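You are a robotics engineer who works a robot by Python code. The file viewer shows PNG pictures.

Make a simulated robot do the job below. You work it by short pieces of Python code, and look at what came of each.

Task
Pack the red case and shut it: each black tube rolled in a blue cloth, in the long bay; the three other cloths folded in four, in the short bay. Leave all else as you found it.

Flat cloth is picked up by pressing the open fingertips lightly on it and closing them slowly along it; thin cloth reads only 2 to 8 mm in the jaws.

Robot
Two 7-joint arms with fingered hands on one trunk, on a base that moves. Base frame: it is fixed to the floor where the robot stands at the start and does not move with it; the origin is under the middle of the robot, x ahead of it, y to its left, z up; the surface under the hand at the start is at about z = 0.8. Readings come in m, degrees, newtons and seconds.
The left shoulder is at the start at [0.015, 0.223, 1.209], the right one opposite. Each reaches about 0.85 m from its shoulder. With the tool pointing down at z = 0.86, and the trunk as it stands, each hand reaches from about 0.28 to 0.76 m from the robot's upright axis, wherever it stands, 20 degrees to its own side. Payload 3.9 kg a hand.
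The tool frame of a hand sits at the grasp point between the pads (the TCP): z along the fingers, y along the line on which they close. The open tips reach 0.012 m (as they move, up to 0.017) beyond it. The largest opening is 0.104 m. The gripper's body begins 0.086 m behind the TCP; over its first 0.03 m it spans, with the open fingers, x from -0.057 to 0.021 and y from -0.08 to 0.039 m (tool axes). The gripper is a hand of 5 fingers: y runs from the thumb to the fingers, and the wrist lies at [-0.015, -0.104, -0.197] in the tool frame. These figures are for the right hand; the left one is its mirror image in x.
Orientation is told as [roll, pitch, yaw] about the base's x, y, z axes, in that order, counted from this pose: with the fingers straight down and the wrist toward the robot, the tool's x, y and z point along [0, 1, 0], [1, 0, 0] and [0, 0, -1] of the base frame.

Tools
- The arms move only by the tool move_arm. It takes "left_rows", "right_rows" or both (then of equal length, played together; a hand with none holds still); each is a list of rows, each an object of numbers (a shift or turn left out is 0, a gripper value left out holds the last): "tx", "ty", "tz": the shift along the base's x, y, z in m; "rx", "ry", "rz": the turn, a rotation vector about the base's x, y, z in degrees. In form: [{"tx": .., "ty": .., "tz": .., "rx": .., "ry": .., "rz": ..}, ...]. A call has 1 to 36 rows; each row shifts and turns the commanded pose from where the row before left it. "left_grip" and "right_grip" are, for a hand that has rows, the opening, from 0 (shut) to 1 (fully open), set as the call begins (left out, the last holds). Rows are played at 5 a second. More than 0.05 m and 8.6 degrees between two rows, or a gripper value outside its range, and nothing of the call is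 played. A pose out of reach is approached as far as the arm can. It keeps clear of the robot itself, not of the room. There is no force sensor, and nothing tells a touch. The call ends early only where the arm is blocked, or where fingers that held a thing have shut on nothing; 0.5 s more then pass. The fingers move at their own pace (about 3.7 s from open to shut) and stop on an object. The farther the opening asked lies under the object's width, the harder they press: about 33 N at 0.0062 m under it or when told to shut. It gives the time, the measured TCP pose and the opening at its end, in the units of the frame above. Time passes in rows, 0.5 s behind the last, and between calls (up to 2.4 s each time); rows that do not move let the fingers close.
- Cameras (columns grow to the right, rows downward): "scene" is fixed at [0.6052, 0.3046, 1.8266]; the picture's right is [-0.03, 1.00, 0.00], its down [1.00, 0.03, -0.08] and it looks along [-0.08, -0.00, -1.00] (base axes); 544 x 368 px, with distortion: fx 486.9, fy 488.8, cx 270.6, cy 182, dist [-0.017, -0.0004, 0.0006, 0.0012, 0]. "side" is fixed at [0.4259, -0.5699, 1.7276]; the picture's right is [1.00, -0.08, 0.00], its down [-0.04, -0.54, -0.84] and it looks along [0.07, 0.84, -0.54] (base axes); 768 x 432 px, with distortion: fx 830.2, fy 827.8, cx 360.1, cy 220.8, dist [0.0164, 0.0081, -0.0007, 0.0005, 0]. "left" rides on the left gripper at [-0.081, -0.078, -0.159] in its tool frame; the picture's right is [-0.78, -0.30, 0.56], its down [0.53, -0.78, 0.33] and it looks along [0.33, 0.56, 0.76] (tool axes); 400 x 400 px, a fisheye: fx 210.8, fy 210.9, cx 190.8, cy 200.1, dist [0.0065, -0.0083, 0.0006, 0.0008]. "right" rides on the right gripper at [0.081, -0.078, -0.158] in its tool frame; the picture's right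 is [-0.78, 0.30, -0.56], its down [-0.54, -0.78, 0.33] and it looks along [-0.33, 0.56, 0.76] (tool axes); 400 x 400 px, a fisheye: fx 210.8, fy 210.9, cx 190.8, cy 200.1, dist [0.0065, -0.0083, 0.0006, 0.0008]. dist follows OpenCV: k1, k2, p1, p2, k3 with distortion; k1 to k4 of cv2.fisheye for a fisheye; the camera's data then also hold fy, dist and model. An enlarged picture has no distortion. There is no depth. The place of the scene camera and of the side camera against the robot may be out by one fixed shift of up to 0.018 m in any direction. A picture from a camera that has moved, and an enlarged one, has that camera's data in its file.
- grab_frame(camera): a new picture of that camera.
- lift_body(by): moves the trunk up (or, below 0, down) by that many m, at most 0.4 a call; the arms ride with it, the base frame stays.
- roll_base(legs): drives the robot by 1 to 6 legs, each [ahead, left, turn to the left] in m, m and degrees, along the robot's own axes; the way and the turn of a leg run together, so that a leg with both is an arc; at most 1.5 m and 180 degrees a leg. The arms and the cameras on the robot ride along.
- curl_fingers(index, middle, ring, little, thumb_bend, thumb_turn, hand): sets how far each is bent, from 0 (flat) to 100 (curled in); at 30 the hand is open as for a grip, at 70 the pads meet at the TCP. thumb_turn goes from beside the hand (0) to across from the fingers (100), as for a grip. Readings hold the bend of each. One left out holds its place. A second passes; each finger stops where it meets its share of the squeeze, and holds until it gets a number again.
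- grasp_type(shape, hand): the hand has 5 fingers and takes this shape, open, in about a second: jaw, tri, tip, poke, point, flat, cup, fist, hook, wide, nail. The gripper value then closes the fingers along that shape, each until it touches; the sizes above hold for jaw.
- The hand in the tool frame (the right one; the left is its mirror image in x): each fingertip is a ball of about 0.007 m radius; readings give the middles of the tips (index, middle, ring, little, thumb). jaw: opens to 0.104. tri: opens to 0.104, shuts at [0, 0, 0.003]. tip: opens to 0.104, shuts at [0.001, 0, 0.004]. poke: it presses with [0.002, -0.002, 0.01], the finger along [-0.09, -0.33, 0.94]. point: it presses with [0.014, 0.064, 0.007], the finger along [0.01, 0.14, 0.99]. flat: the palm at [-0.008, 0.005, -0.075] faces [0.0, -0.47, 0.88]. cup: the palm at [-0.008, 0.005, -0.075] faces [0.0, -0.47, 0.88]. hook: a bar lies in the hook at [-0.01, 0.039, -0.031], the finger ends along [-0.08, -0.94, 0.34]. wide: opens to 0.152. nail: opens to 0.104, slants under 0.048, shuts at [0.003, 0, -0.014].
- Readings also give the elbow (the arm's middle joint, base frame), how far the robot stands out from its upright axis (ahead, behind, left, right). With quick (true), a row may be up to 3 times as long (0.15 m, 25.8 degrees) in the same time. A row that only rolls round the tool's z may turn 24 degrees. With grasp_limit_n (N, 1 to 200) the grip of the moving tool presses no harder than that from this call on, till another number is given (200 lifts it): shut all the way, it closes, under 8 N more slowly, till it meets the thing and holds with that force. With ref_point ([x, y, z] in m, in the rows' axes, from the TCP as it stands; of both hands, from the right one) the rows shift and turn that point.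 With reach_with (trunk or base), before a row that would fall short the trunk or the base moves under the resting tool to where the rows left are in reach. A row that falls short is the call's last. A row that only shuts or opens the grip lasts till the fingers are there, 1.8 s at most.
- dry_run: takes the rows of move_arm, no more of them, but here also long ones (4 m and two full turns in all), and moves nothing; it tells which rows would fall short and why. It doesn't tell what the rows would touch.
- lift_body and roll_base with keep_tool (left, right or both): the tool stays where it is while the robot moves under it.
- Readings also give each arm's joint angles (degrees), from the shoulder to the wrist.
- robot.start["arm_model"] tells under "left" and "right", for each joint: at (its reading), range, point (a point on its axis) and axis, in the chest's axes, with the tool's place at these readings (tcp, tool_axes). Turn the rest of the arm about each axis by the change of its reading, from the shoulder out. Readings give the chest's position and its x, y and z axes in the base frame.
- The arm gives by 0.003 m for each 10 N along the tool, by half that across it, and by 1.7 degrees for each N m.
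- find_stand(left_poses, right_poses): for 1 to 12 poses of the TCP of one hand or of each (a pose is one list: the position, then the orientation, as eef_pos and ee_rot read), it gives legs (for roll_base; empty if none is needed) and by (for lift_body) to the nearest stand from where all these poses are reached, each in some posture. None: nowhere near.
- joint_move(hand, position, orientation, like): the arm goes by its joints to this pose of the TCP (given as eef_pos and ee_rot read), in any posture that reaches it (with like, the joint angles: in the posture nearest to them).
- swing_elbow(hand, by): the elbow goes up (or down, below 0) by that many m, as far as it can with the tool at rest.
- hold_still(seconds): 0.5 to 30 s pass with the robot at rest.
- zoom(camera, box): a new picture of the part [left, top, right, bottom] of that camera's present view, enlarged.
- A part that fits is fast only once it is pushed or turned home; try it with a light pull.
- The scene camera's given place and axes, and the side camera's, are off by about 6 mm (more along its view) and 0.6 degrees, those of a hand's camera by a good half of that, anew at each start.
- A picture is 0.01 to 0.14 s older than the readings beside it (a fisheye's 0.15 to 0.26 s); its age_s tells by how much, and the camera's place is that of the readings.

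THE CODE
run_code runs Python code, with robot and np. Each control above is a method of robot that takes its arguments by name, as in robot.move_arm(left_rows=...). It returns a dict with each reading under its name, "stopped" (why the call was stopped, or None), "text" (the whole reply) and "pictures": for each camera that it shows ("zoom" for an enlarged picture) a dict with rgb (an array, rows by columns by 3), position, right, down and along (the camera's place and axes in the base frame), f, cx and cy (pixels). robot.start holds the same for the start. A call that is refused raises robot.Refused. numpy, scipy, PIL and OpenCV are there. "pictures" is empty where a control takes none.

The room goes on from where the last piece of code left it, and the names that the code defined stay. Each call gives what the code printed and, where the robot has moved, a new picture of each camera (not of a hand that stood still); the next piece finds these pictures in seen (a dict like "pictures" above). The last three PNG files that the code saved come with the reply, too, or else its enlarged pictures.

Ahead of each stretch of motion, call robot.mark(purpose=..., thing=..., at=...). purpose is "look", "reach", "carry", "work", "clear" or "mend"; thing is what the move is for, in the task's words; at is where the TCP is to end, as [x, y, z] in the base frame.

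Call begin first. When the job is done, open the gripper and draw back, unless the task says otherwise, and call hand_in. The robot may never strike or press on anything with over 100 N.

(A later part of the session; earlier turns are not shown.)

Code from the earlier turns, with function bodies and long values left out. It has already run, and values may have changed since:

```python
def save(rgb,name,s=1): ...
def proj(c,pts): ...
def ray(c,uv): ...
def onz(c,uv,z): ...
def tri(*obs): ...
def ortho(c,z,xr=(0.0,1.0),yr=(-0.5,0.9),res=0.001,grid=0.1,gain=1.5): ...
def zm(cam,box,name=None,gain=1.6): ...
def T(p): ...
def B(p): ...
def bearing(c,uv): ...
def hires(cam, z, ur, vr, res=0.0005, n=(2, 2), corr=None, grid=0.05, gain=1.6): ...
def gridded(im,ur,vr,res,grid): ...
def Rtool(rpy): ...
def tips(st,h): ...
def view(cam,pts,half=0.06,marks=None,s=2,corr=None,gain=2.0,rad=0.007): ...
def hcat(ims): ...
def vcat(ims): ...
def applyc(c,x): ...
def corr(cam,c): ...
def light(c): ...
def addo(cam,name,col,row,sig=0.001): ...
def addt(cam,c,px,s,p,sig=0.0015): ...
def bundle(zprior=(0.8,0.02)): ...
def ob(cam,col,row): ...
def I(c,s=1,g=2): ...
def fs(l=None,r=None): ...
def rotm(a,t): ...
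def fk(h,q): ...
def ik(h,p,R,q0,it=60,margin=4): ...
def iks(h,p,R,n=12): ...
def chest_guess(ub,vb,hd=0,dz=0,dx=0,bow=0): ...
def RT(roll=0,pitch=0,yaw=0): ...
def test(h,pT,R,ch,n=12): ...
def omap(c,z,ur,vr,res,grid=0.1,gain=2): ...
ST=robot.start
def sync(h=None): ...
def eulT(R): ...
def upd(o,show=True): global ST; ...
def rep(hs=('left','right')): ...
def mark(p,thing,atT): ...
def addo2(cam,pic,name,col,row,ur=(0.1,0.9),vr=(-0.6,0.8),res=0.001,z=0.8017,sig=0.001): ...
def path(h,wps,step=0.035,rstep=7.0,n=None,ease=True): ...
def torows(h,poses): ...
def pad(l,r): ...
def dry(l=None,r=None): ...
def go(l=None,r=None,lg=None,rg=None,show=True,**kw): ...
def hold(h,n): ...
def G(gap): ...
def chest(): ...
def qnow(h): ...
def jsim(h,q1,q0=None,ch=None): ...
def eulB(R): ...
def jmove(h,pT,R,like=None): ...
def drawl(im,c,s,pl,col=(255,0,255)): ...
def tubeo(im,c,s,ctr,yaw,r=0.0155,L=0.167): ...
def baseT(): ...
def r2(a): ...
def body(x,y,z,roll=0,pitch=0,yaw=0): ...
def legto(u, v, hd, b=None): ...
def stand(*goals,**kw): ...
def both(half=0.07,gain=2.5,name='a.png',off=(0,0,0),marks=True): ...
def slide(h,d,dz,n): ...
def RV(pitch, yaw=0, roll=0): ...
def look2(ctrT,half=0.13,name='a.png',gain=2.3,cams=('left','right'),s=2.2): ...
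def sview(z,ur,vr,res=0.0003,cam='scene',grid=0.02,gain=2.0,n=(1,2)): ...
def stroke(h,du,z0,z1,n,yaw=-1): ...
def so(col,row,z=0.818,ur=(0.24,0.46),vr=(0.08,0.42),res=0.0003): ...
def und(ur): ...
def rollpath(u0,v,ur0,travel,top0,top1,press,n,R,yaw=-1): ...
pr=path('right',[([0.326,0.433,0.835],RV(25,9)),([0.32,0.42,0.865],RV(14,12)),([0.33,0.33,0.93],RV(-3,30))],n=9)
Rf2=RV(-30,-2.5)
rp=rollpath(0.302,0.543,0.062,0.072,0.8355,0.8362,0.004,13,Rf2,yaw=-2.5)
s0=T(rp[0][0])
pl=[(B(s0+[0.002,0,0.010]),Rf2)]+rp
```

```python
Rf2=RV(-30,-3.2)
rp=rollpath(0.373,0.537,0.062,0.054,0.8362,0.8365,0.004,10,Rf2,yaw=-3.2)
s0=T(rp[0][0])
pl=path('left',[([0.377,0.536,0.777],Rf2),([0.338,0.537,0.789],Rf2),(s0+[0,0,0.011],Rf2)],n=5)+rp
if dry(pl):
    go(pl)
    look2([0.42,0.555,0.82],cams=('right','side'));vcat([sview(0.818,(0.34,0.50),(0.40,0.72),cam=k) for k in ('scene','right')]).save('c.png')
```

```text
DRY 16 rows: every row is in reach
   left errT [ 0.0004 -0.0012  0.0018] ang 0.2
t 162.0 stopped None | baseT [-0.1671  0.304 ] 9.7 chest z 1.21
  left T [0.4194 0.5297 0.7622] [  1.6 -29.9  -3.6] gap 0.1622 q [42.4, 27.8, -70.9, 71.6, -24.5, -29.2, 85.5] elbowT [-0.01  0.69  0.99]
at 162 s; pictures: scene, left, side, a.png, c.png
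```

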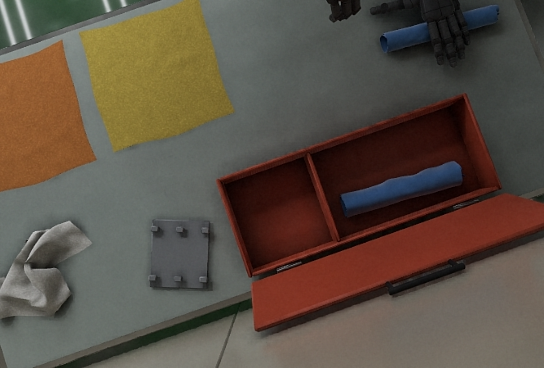

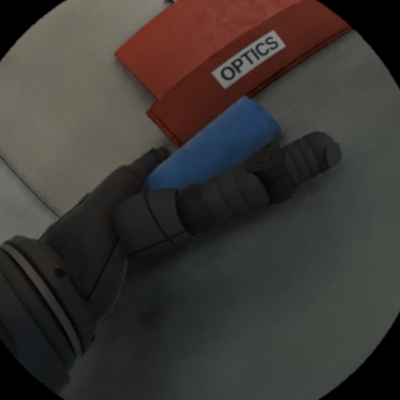

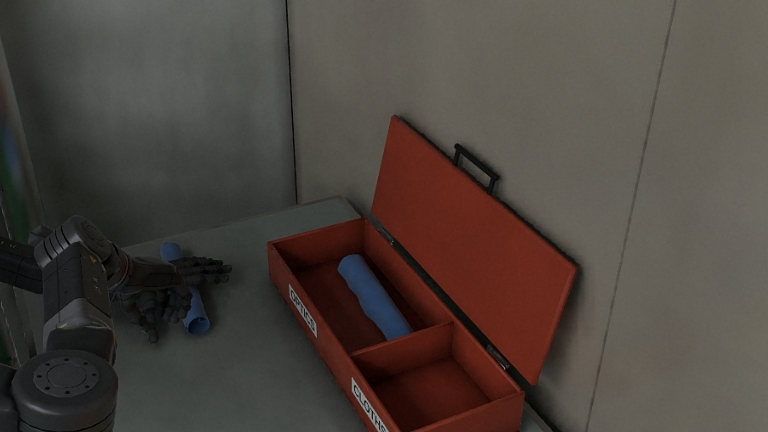

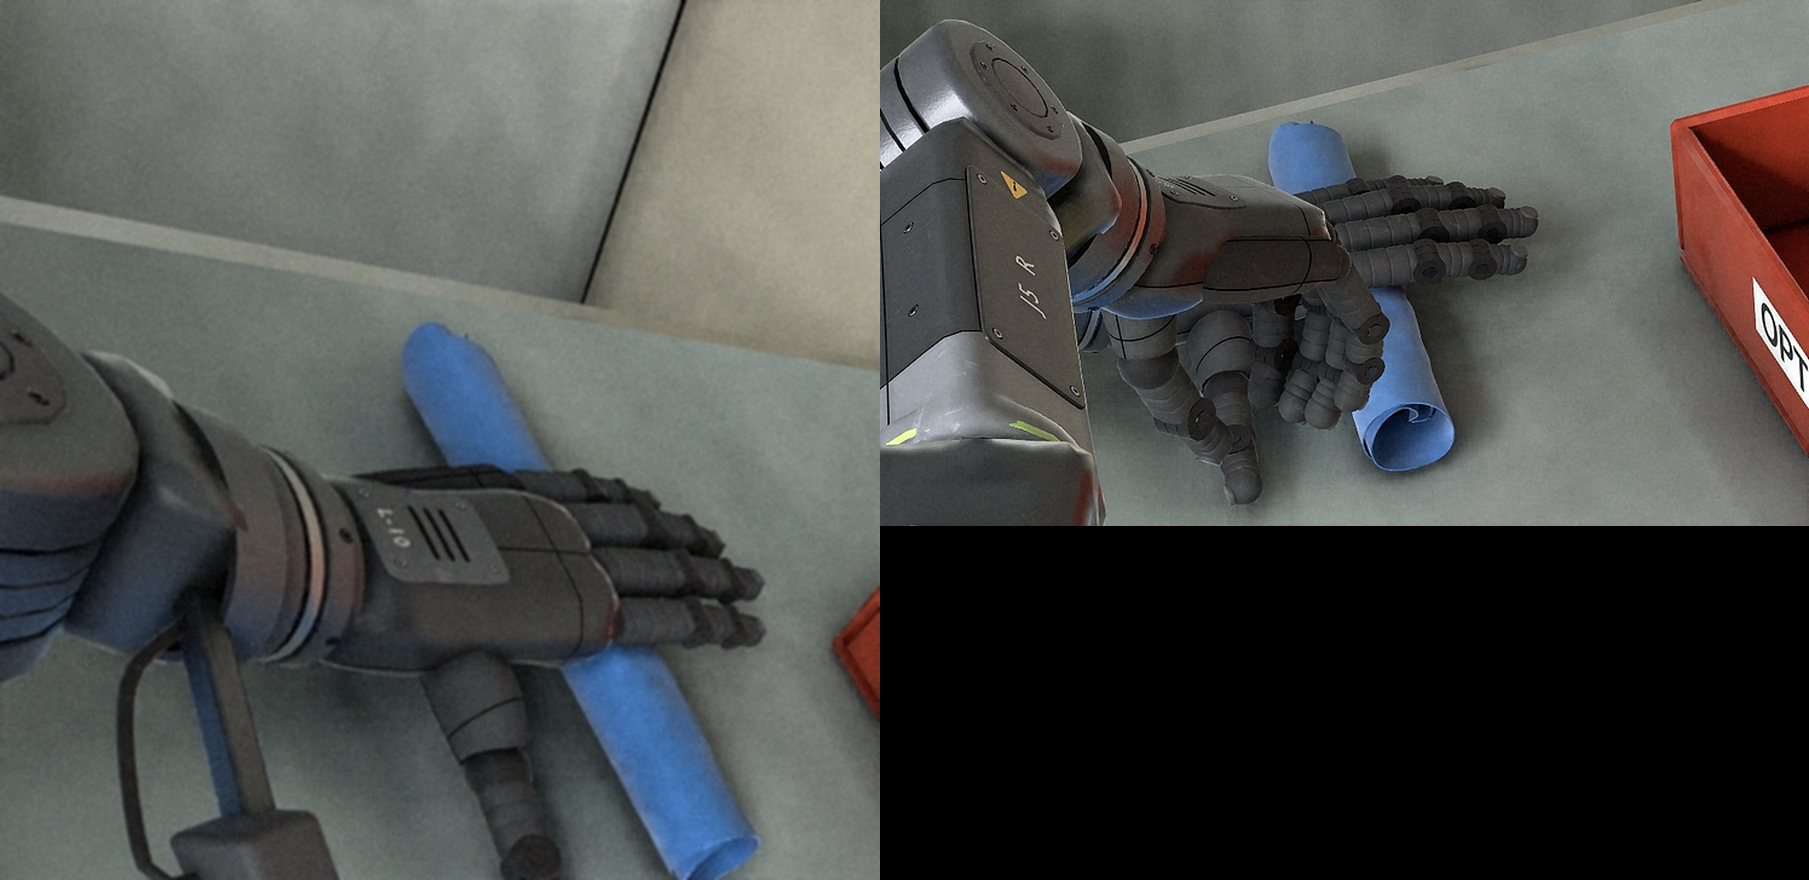

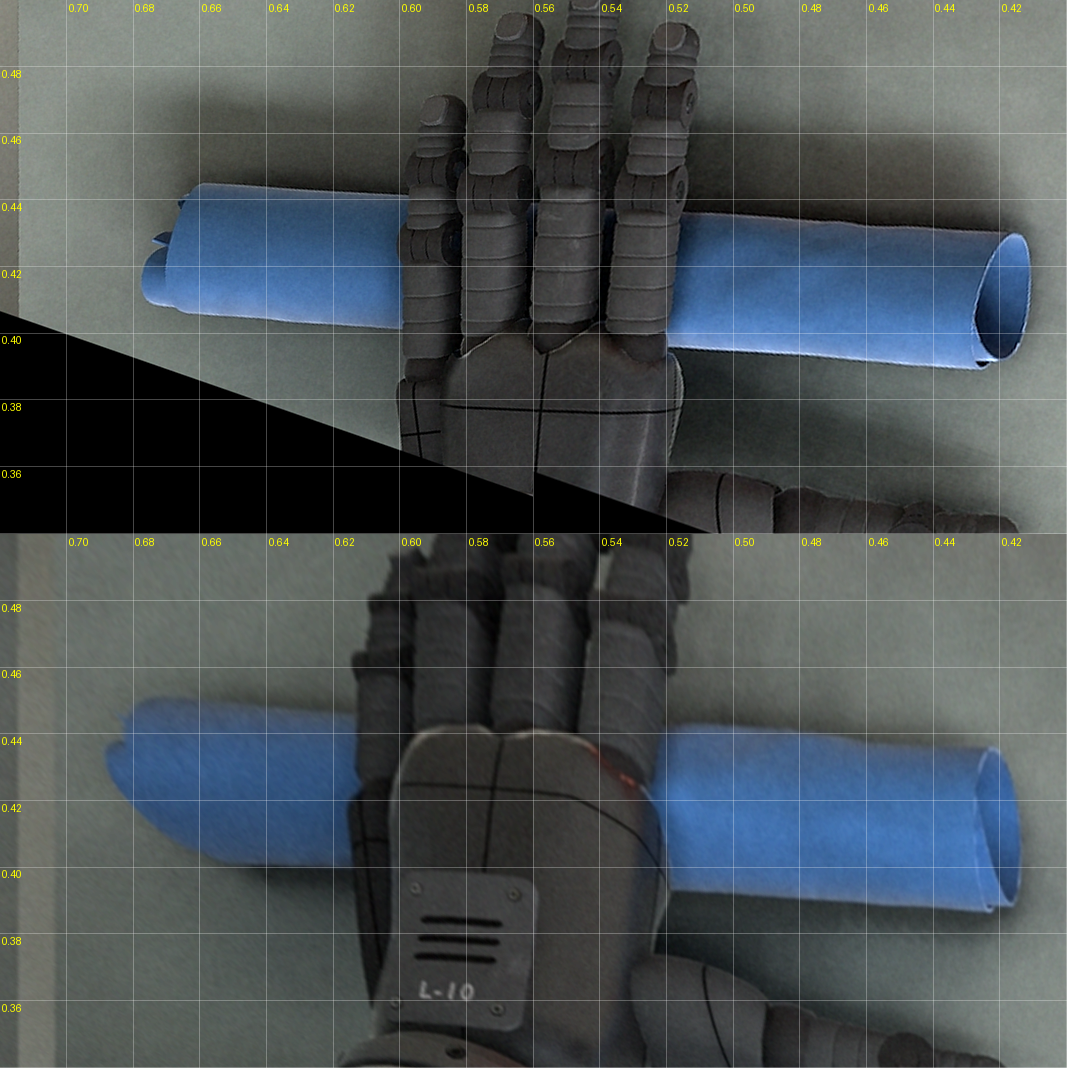

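```python
mark('reach','black tube rolled in a blue cloth',[0.42,0.546,0.822])
Rl=RV(-6,-4.5)
pl=path('left',[([0.418,0.531,0.79],Rf2),([0.42,0.545,0.875],Rl)],step=0.028)
if dry(pl):
    go(pl);upd(robot.grasp_type(shape='jaw',hand='left'),False);print(ST['left_bend'],ST['left_finger_gap'])
    look2([0.42,0.555,0.82],cams=('right','side'));vcat([sview(0.818,(0.34,0.50),(0.40,0.72),cam=k) for k in ('scene','right')]).save('c.png')
```

```text
DRY 6 rows: every row is in reach
   left errT [ 0.0004 -0.0005 -0.0009] ang 0.3
t 163.7 stopped None | baseT [-0.1672  0.3041] 9.7 chest z 1.2109
  left T [0.4204 0.5445 0.8741] [ 0.7 -6.1 -4.4] gap 0.1618 q [73.4, 33.3, -89.2, 79.3, 44.6, -45.5, 49.1] elbowT [0.05 0.73 1.12]
[31.0, 30.0, 30.0, 31.0, 36.0, 94.0] 0.0952
at 167 s; pictures: scene, left, side, a.png, c.png
```

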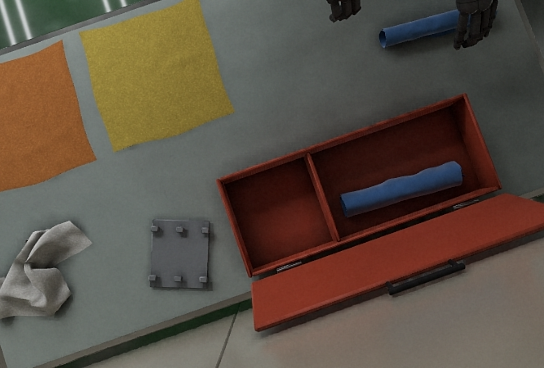

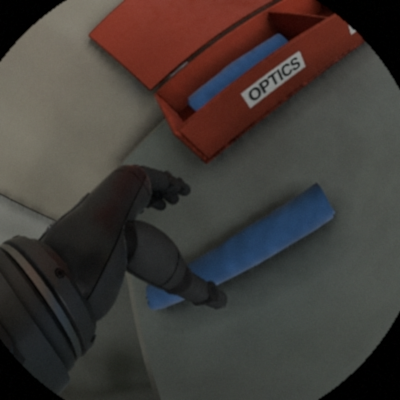

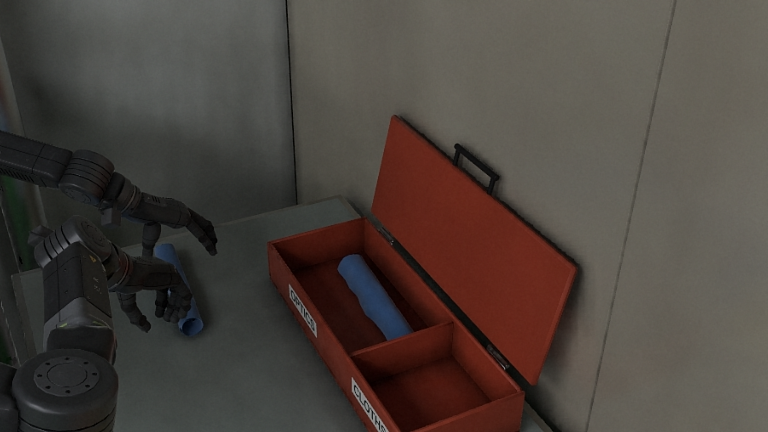

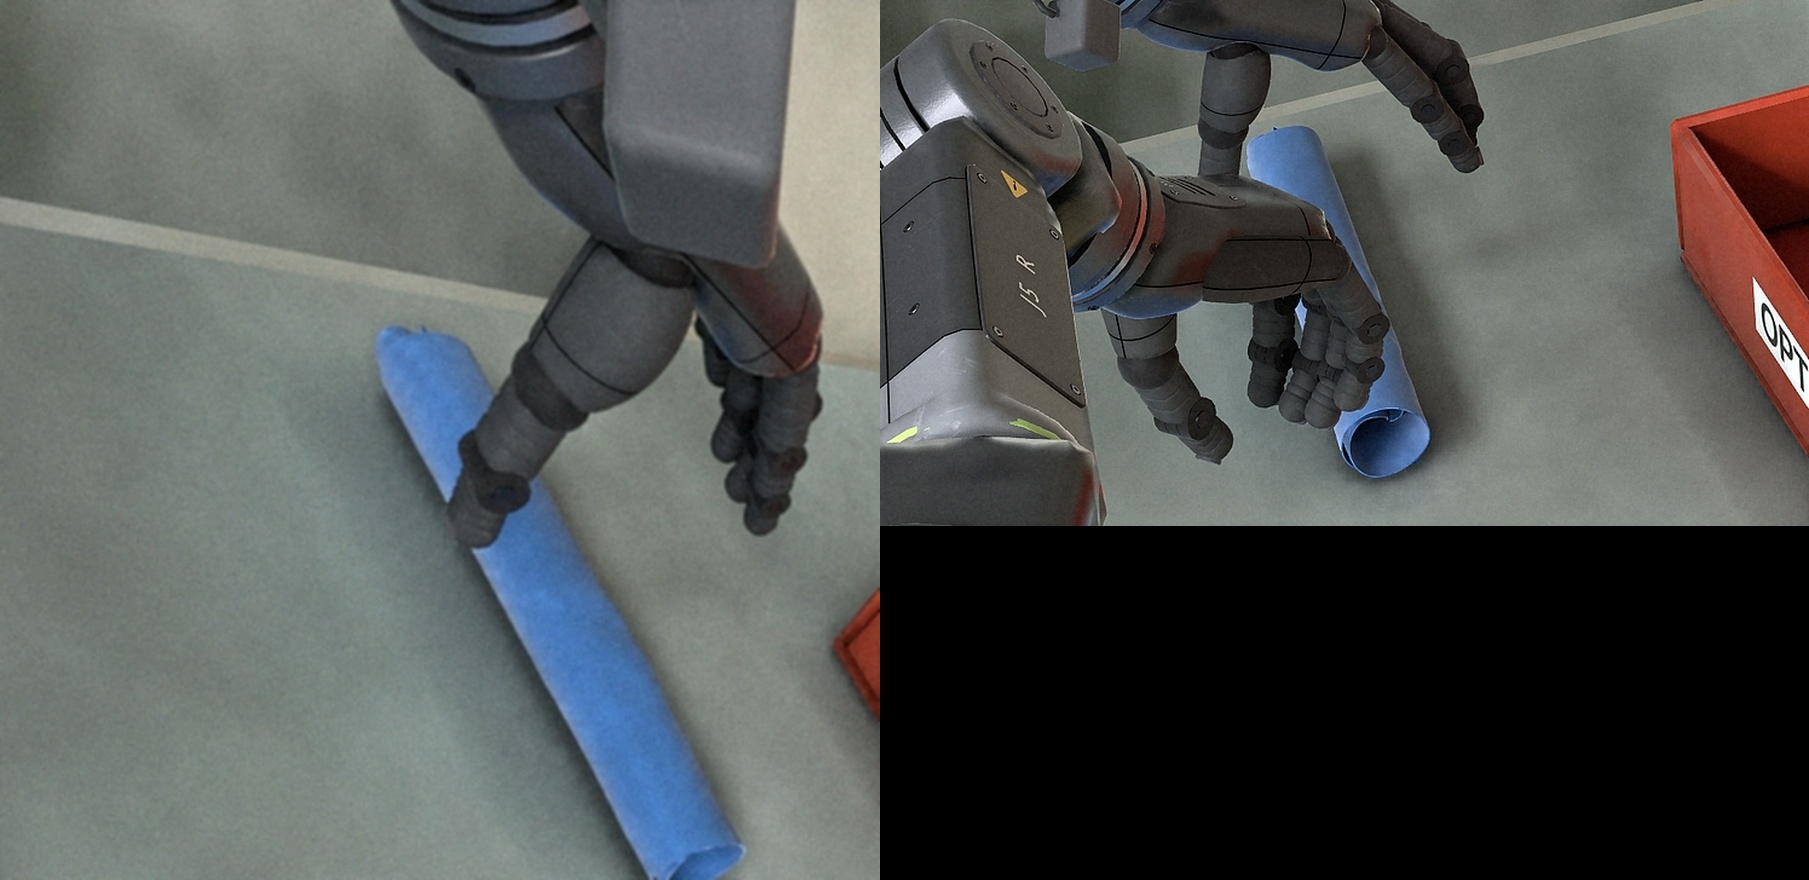

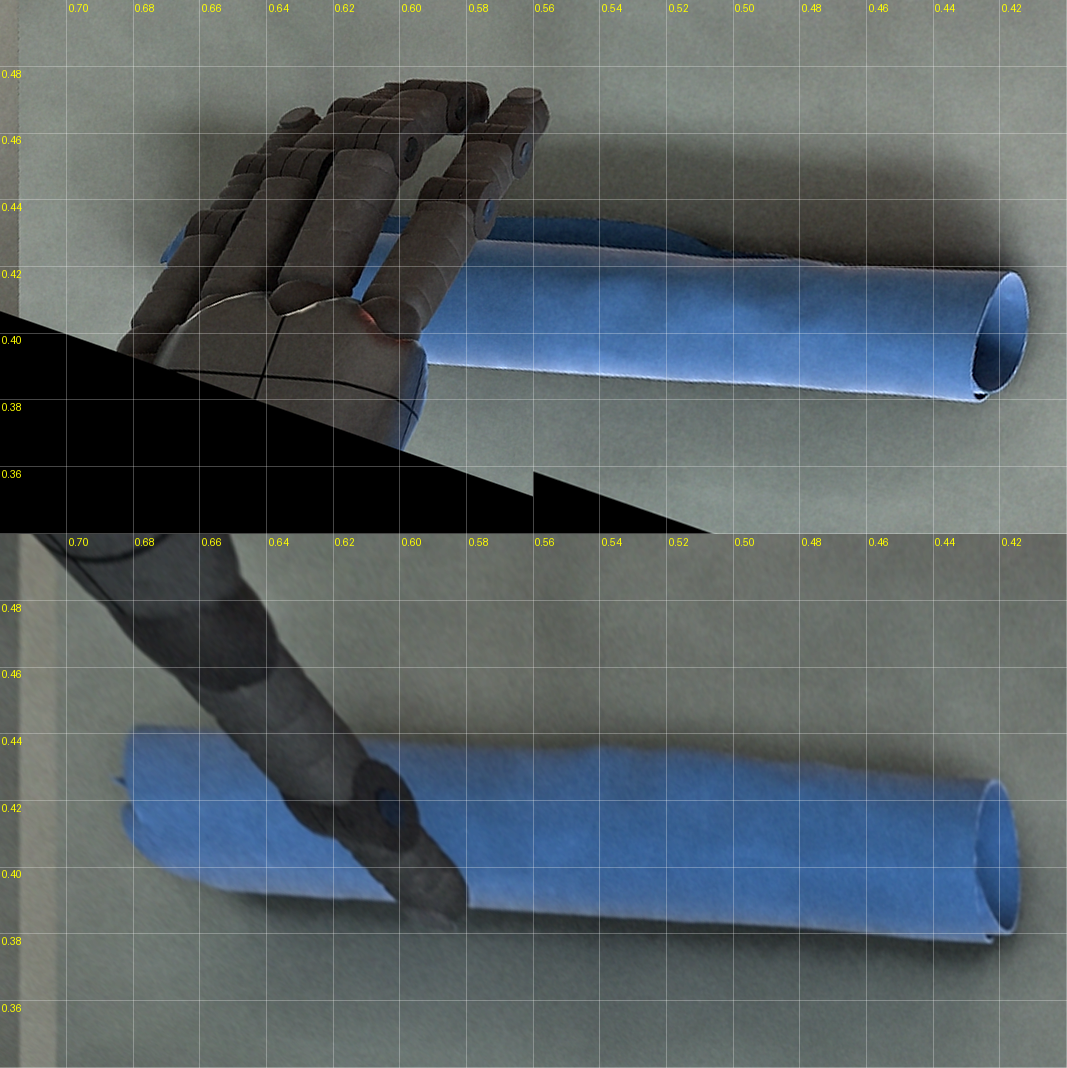

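```python
pl=path('left',[([0.408,0.546,0.858],Rl),([0.406,0.546,0.822],Rl)],n=7)
go(pl,lg=G(0.06))
go(hold('left',1),lg=0,grasp_limit_n=18);ft=np.array(ST['left_fingertips']);print(ft)
if 0.040<ft[0,1]-ft[4,1]<0.056:
    mark('carry','black tube rolled in a blue cloth',[0.637,0.346,0.833])
    pl=path('left',[([0.406,0.546,0.85],Rl),([0.41,0.53,0.90],Rl),([0.42,0.50,0.945],Rl)],step=0.022)
    pr=path('right',[([0.36,0.16,0.97],RV(-3,25))],n=len(pl))
    if dry(pl,pr): go(pl,pr)
    print(ST['left_fingertips'])
p=T(np.array(ST['left_eef_pos']));look2(p,half=0.14,cams=('side','right'),s=2.2);sview(p[2],(0.34,0.52),(0.33,0.67)).save('c.png')
```

```text
left errT [ 0.0003  0.0001 -0.0004] ang 0.3
t 170.8 stopped None | baseT [-0.1672  0.3041] 9.7 chest z 1.2109
  left T [0.4063 0.5461 0.8216] [ 0.7 -6.1 -4.4] gap 0.0598 q [67.3, 33.0, -89.1, 77.6, 38.1, -41.7, 52.2] elbowT [0.04 0.73 1.1 ]
   left errT [-0.0002 -0.0003  0.0006] ang 0.2
t 173.5 stopped None | baseT [-0.1672  0.3041] 9.7 chest z 1.2109
  left T [0.4058 0.5457 0.8226] [ 0.7 -6.  -4.5] gap 0.0211 q [67.4, 33.0, -89.1, 77.8, 38.2, -41.8, 52.0] elbowT [0.04 0.73 1.1 ]
[[-0.0061  0.014   0.0034]
 [ 0.0116  0.0136  0.0046]
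 [ 0.0285  0.0102  0.0007]
 [ 0.0427  0.0082 -0.0128]
 [-0.0018 -0.0327  0.0028]]
DRY 8 rows: every row is in reach
   left errT [-0.0005 -0.0004  0.    ] ang 0.3
   right errT [ 0.0002  0.0003 -0.0003] ang 0.1
t 176.5 stopped None | baseT [-0.1672  0.3041] 9.7 chest z 1.2099
  left T [0.4195 0.4996 0.945 ] [ 0.7 -6.  -4.4] gap 0.0085 q [80.2, 30.7, -87.6, 85.0, 47.9, -55.7, 51.7] elbowT [0.07 0.72 1.16]
  right T [0.3602 0.1603 0.9697] [-1.2 -2.7 25.1] gap 0.0187 q [78.2, 60.3, -82.9, 113.6, 54.5, -59.2, 45.3] elbowT [ 0.1  -0.16  1.17]
[[-0.0058, 0.012, 0.0062], [0.011, 0.0105, 0.0064], [0.0284, 0.0085, 0.0001], [0.0431, 0.0016, -0.0123], [-0.0036, -0.0344, 0.0035]]
at 177 s; pictures: scene, right, left, side, a.png, c.png
```

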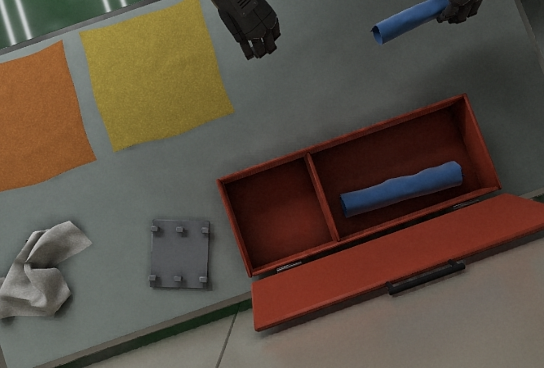

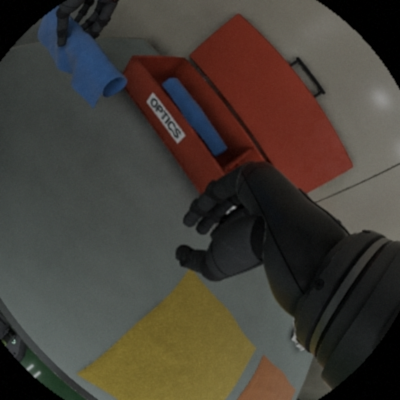

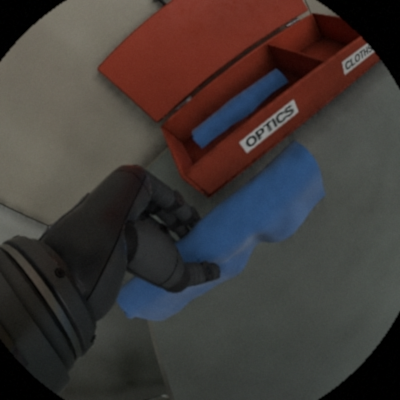

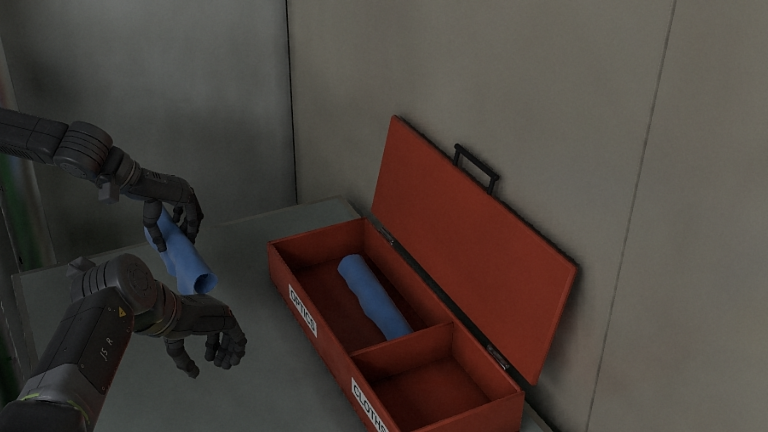

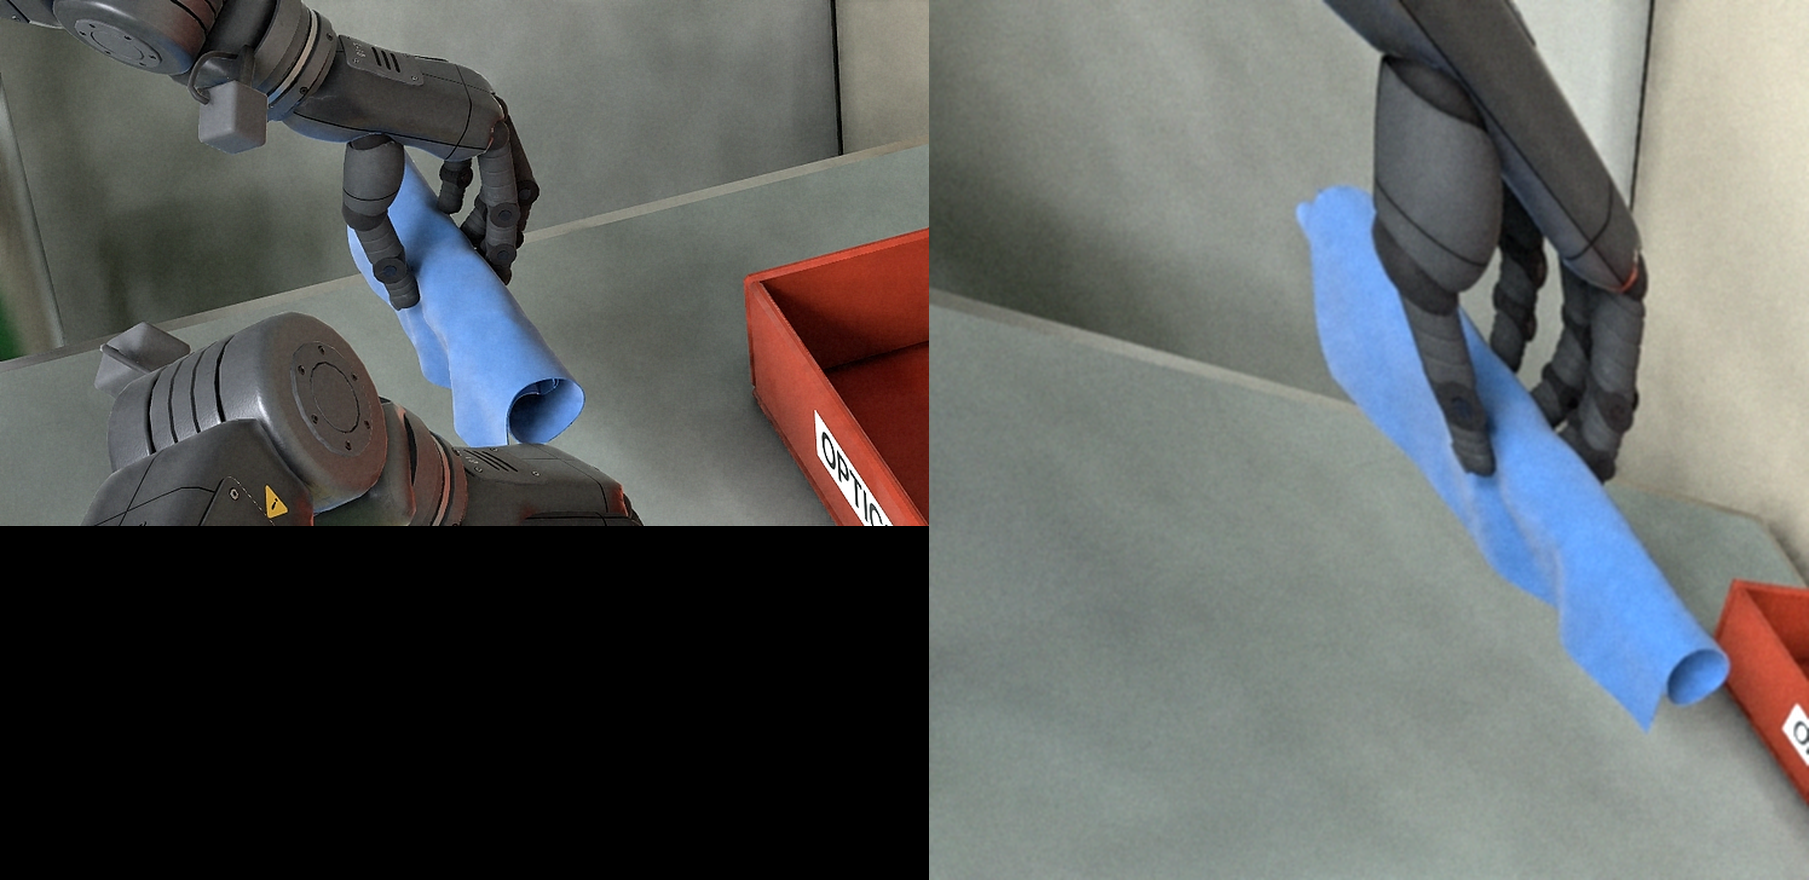

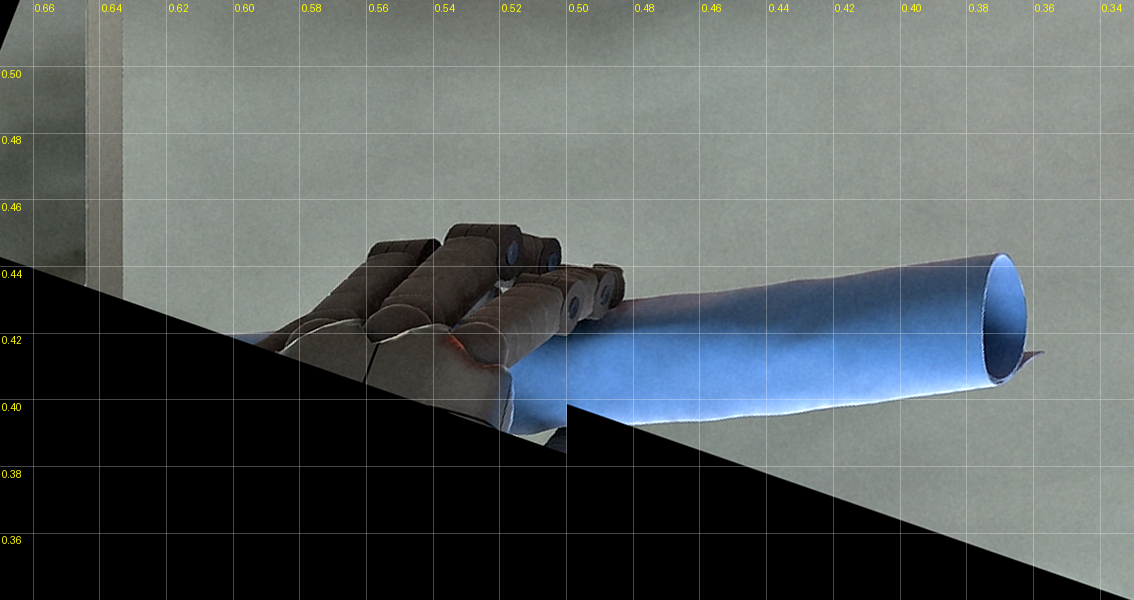

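```python
stand((-0.045,0.22,0))
Rb=RV(-8,-10.7)
pl=path('left',[([0.65,0.342,0.94],Rb),([0.684,0.346,0.905],Rb)],step=0.028)
tail=[(B([0.684,0.346,0.875]),Rb),(B([0.668,0.346,0.855]),RV(-5,-10.7)),(B([0.652,0.346,0.834]),RV(-2,-10.7))]
if dry(pl+tail):
    go(pl)
p=T(np.array(ST['left_eef_pos']));look2(p,half=0.14,cams=('side','left'),s=2.2);sview(0.90,(0.55,0.80),(0.15,0.55),res=0.00035).save('c.png');print(T(tips(ST,'left')))
```

```text
t 179.1 stopped None | baseT [-0.0414  0.2176] -0.2 chest z 1.2099
  left T [0.5689 0.3155 0.9451] [  0.7  -5.9 -14.2] gap 0.0085 q [80.2, 30.7, -87.6, 85.0, 48.1, -55.8, 51.5] elbowT [0.26 0.59 1.16]
  right T [ 0.4528 -0.009   0.9696] [-1.2 -2.7 15.3] gap 0.0187 q [78.2, 60.4, -82.9, 113.7, 54.5, -59.2, 45.4] elbowT [ 0.15 -0.28  1.17]
DRY 9 rows: every row is in reach
   left errT [ 0.0008 -0.0002 -0.0005] ang 0.2
t 181.0 stopped None | baseT [-0.0416  0.2177] -0.2 chest z 1.2099
  left T [0.6848 0.3458 0.9045] [  1.5  -7.7 -10.8] gap 0.0068 q [77.2, 14.5, -83.9, 42.8, 58.1, -40.6, 28.1] elbowT [0.28 0.51 1.14]
[[0.6942 0.3323 0.9003]
 [0.6979 0.3546 0.8999]
 [0.6989 0.3713 0.9067]
 [0.6926 0.3878 0.918 ]
 [0.6506 0.3502 0.8955]]
at 183 s; pictures: scene, right, left, side, a.png, c.png
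```

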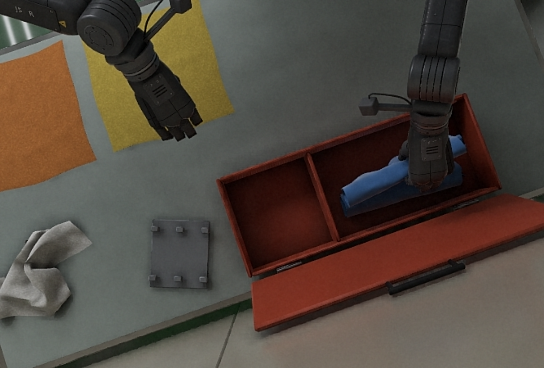

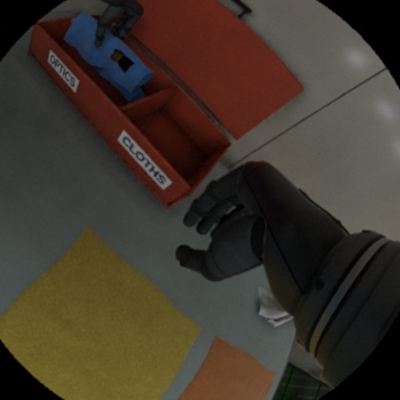

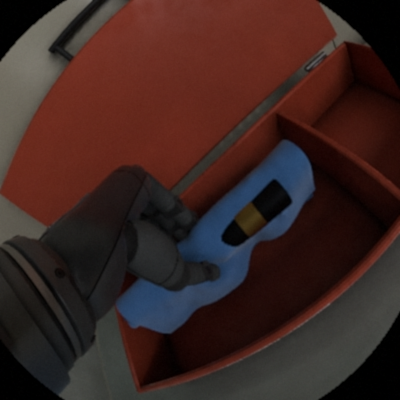

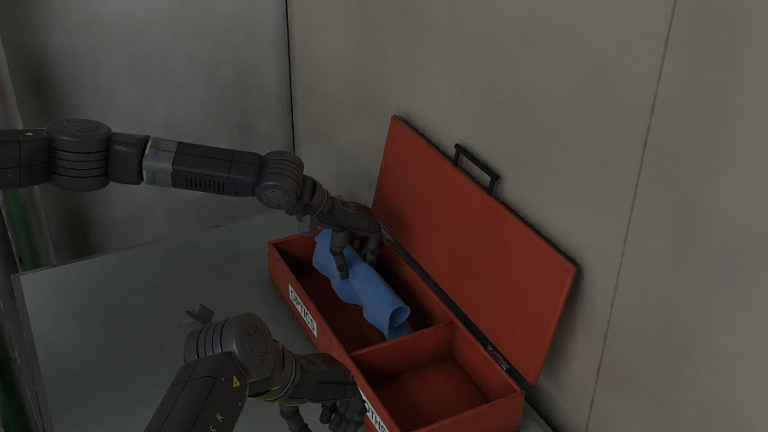

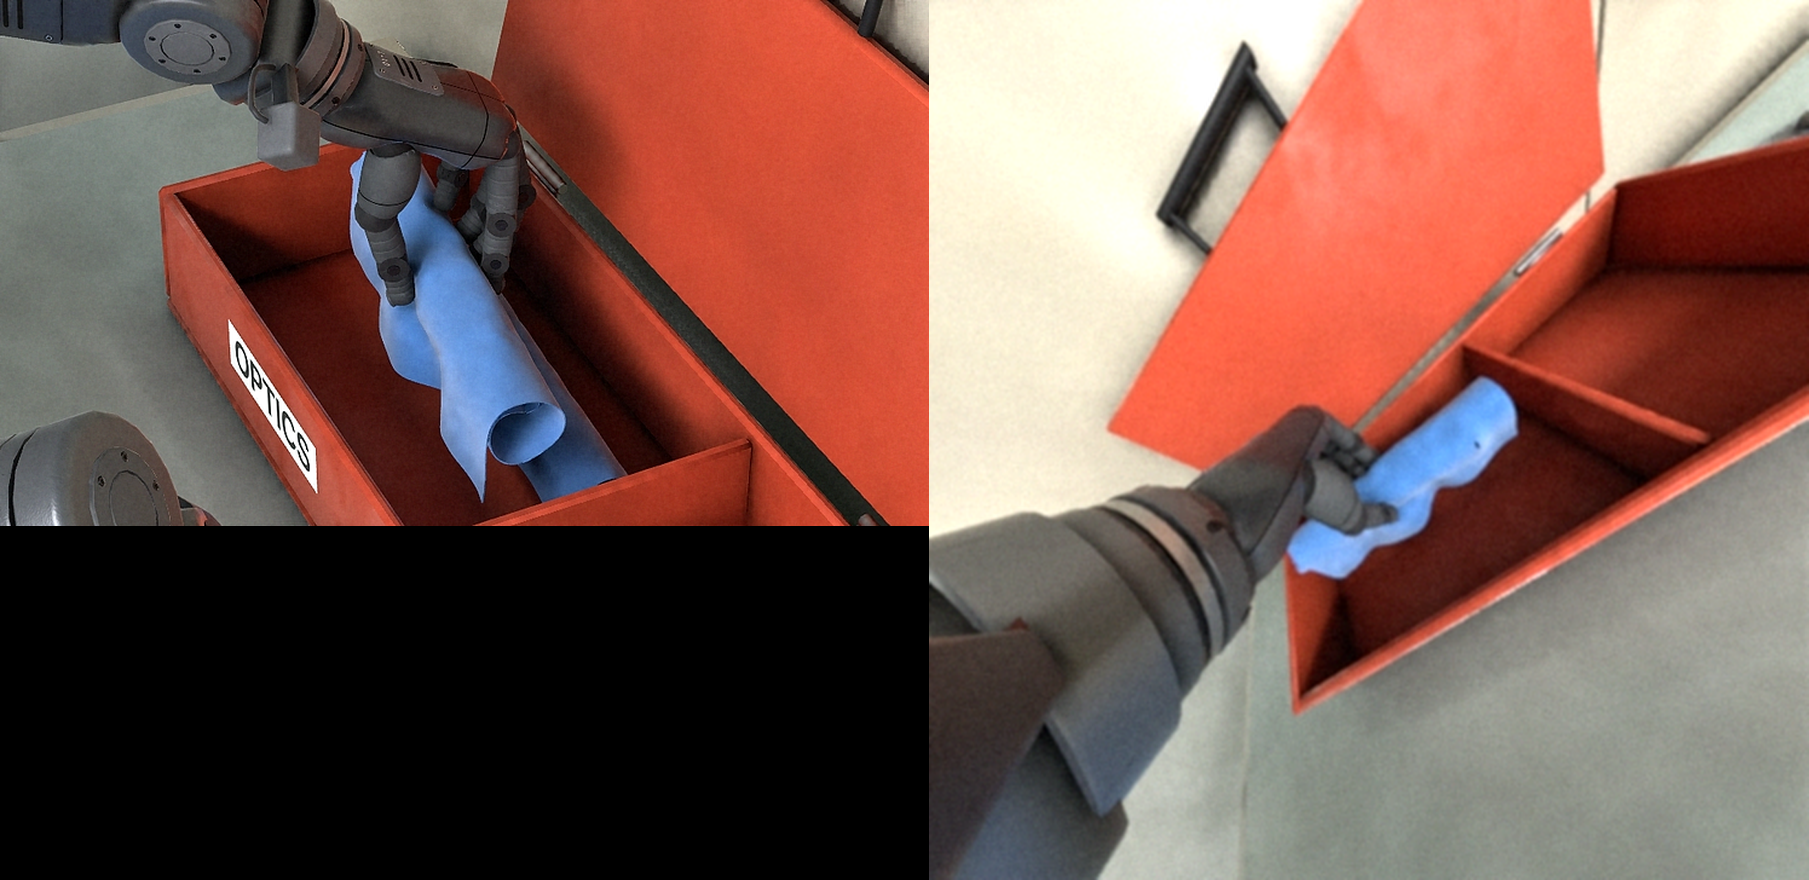

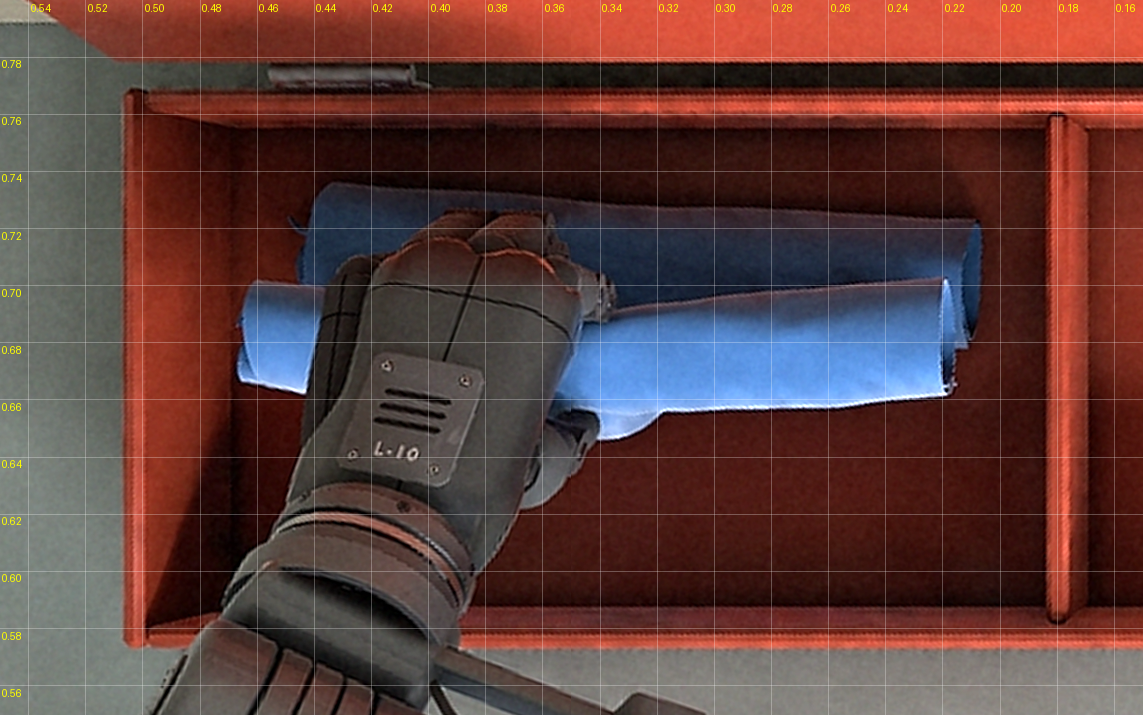

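```python
ims=[]
for k in ('left','right'):
    c=seen[k];ims.append(I(c,2.2))
hcat(ims).save('b.png')
ims=[view('left',B([0.668,0.28,0.89]),0.07,None,s=2.2,corr=corr,gain=2)[0],view('right',B([0.668,0.30,0.89]),0.11,None,s=2.2,corr=corr,gain=2)[0]]
hcat(ims).save('a.png')
view('side',B([0.668,0.26,0.89]),0.06,None,s=1.6,corr=corr,gain=2.5)[0].save('c.png')
```

```text
at 185 s; pictures: b.png, a.png, c.png
```

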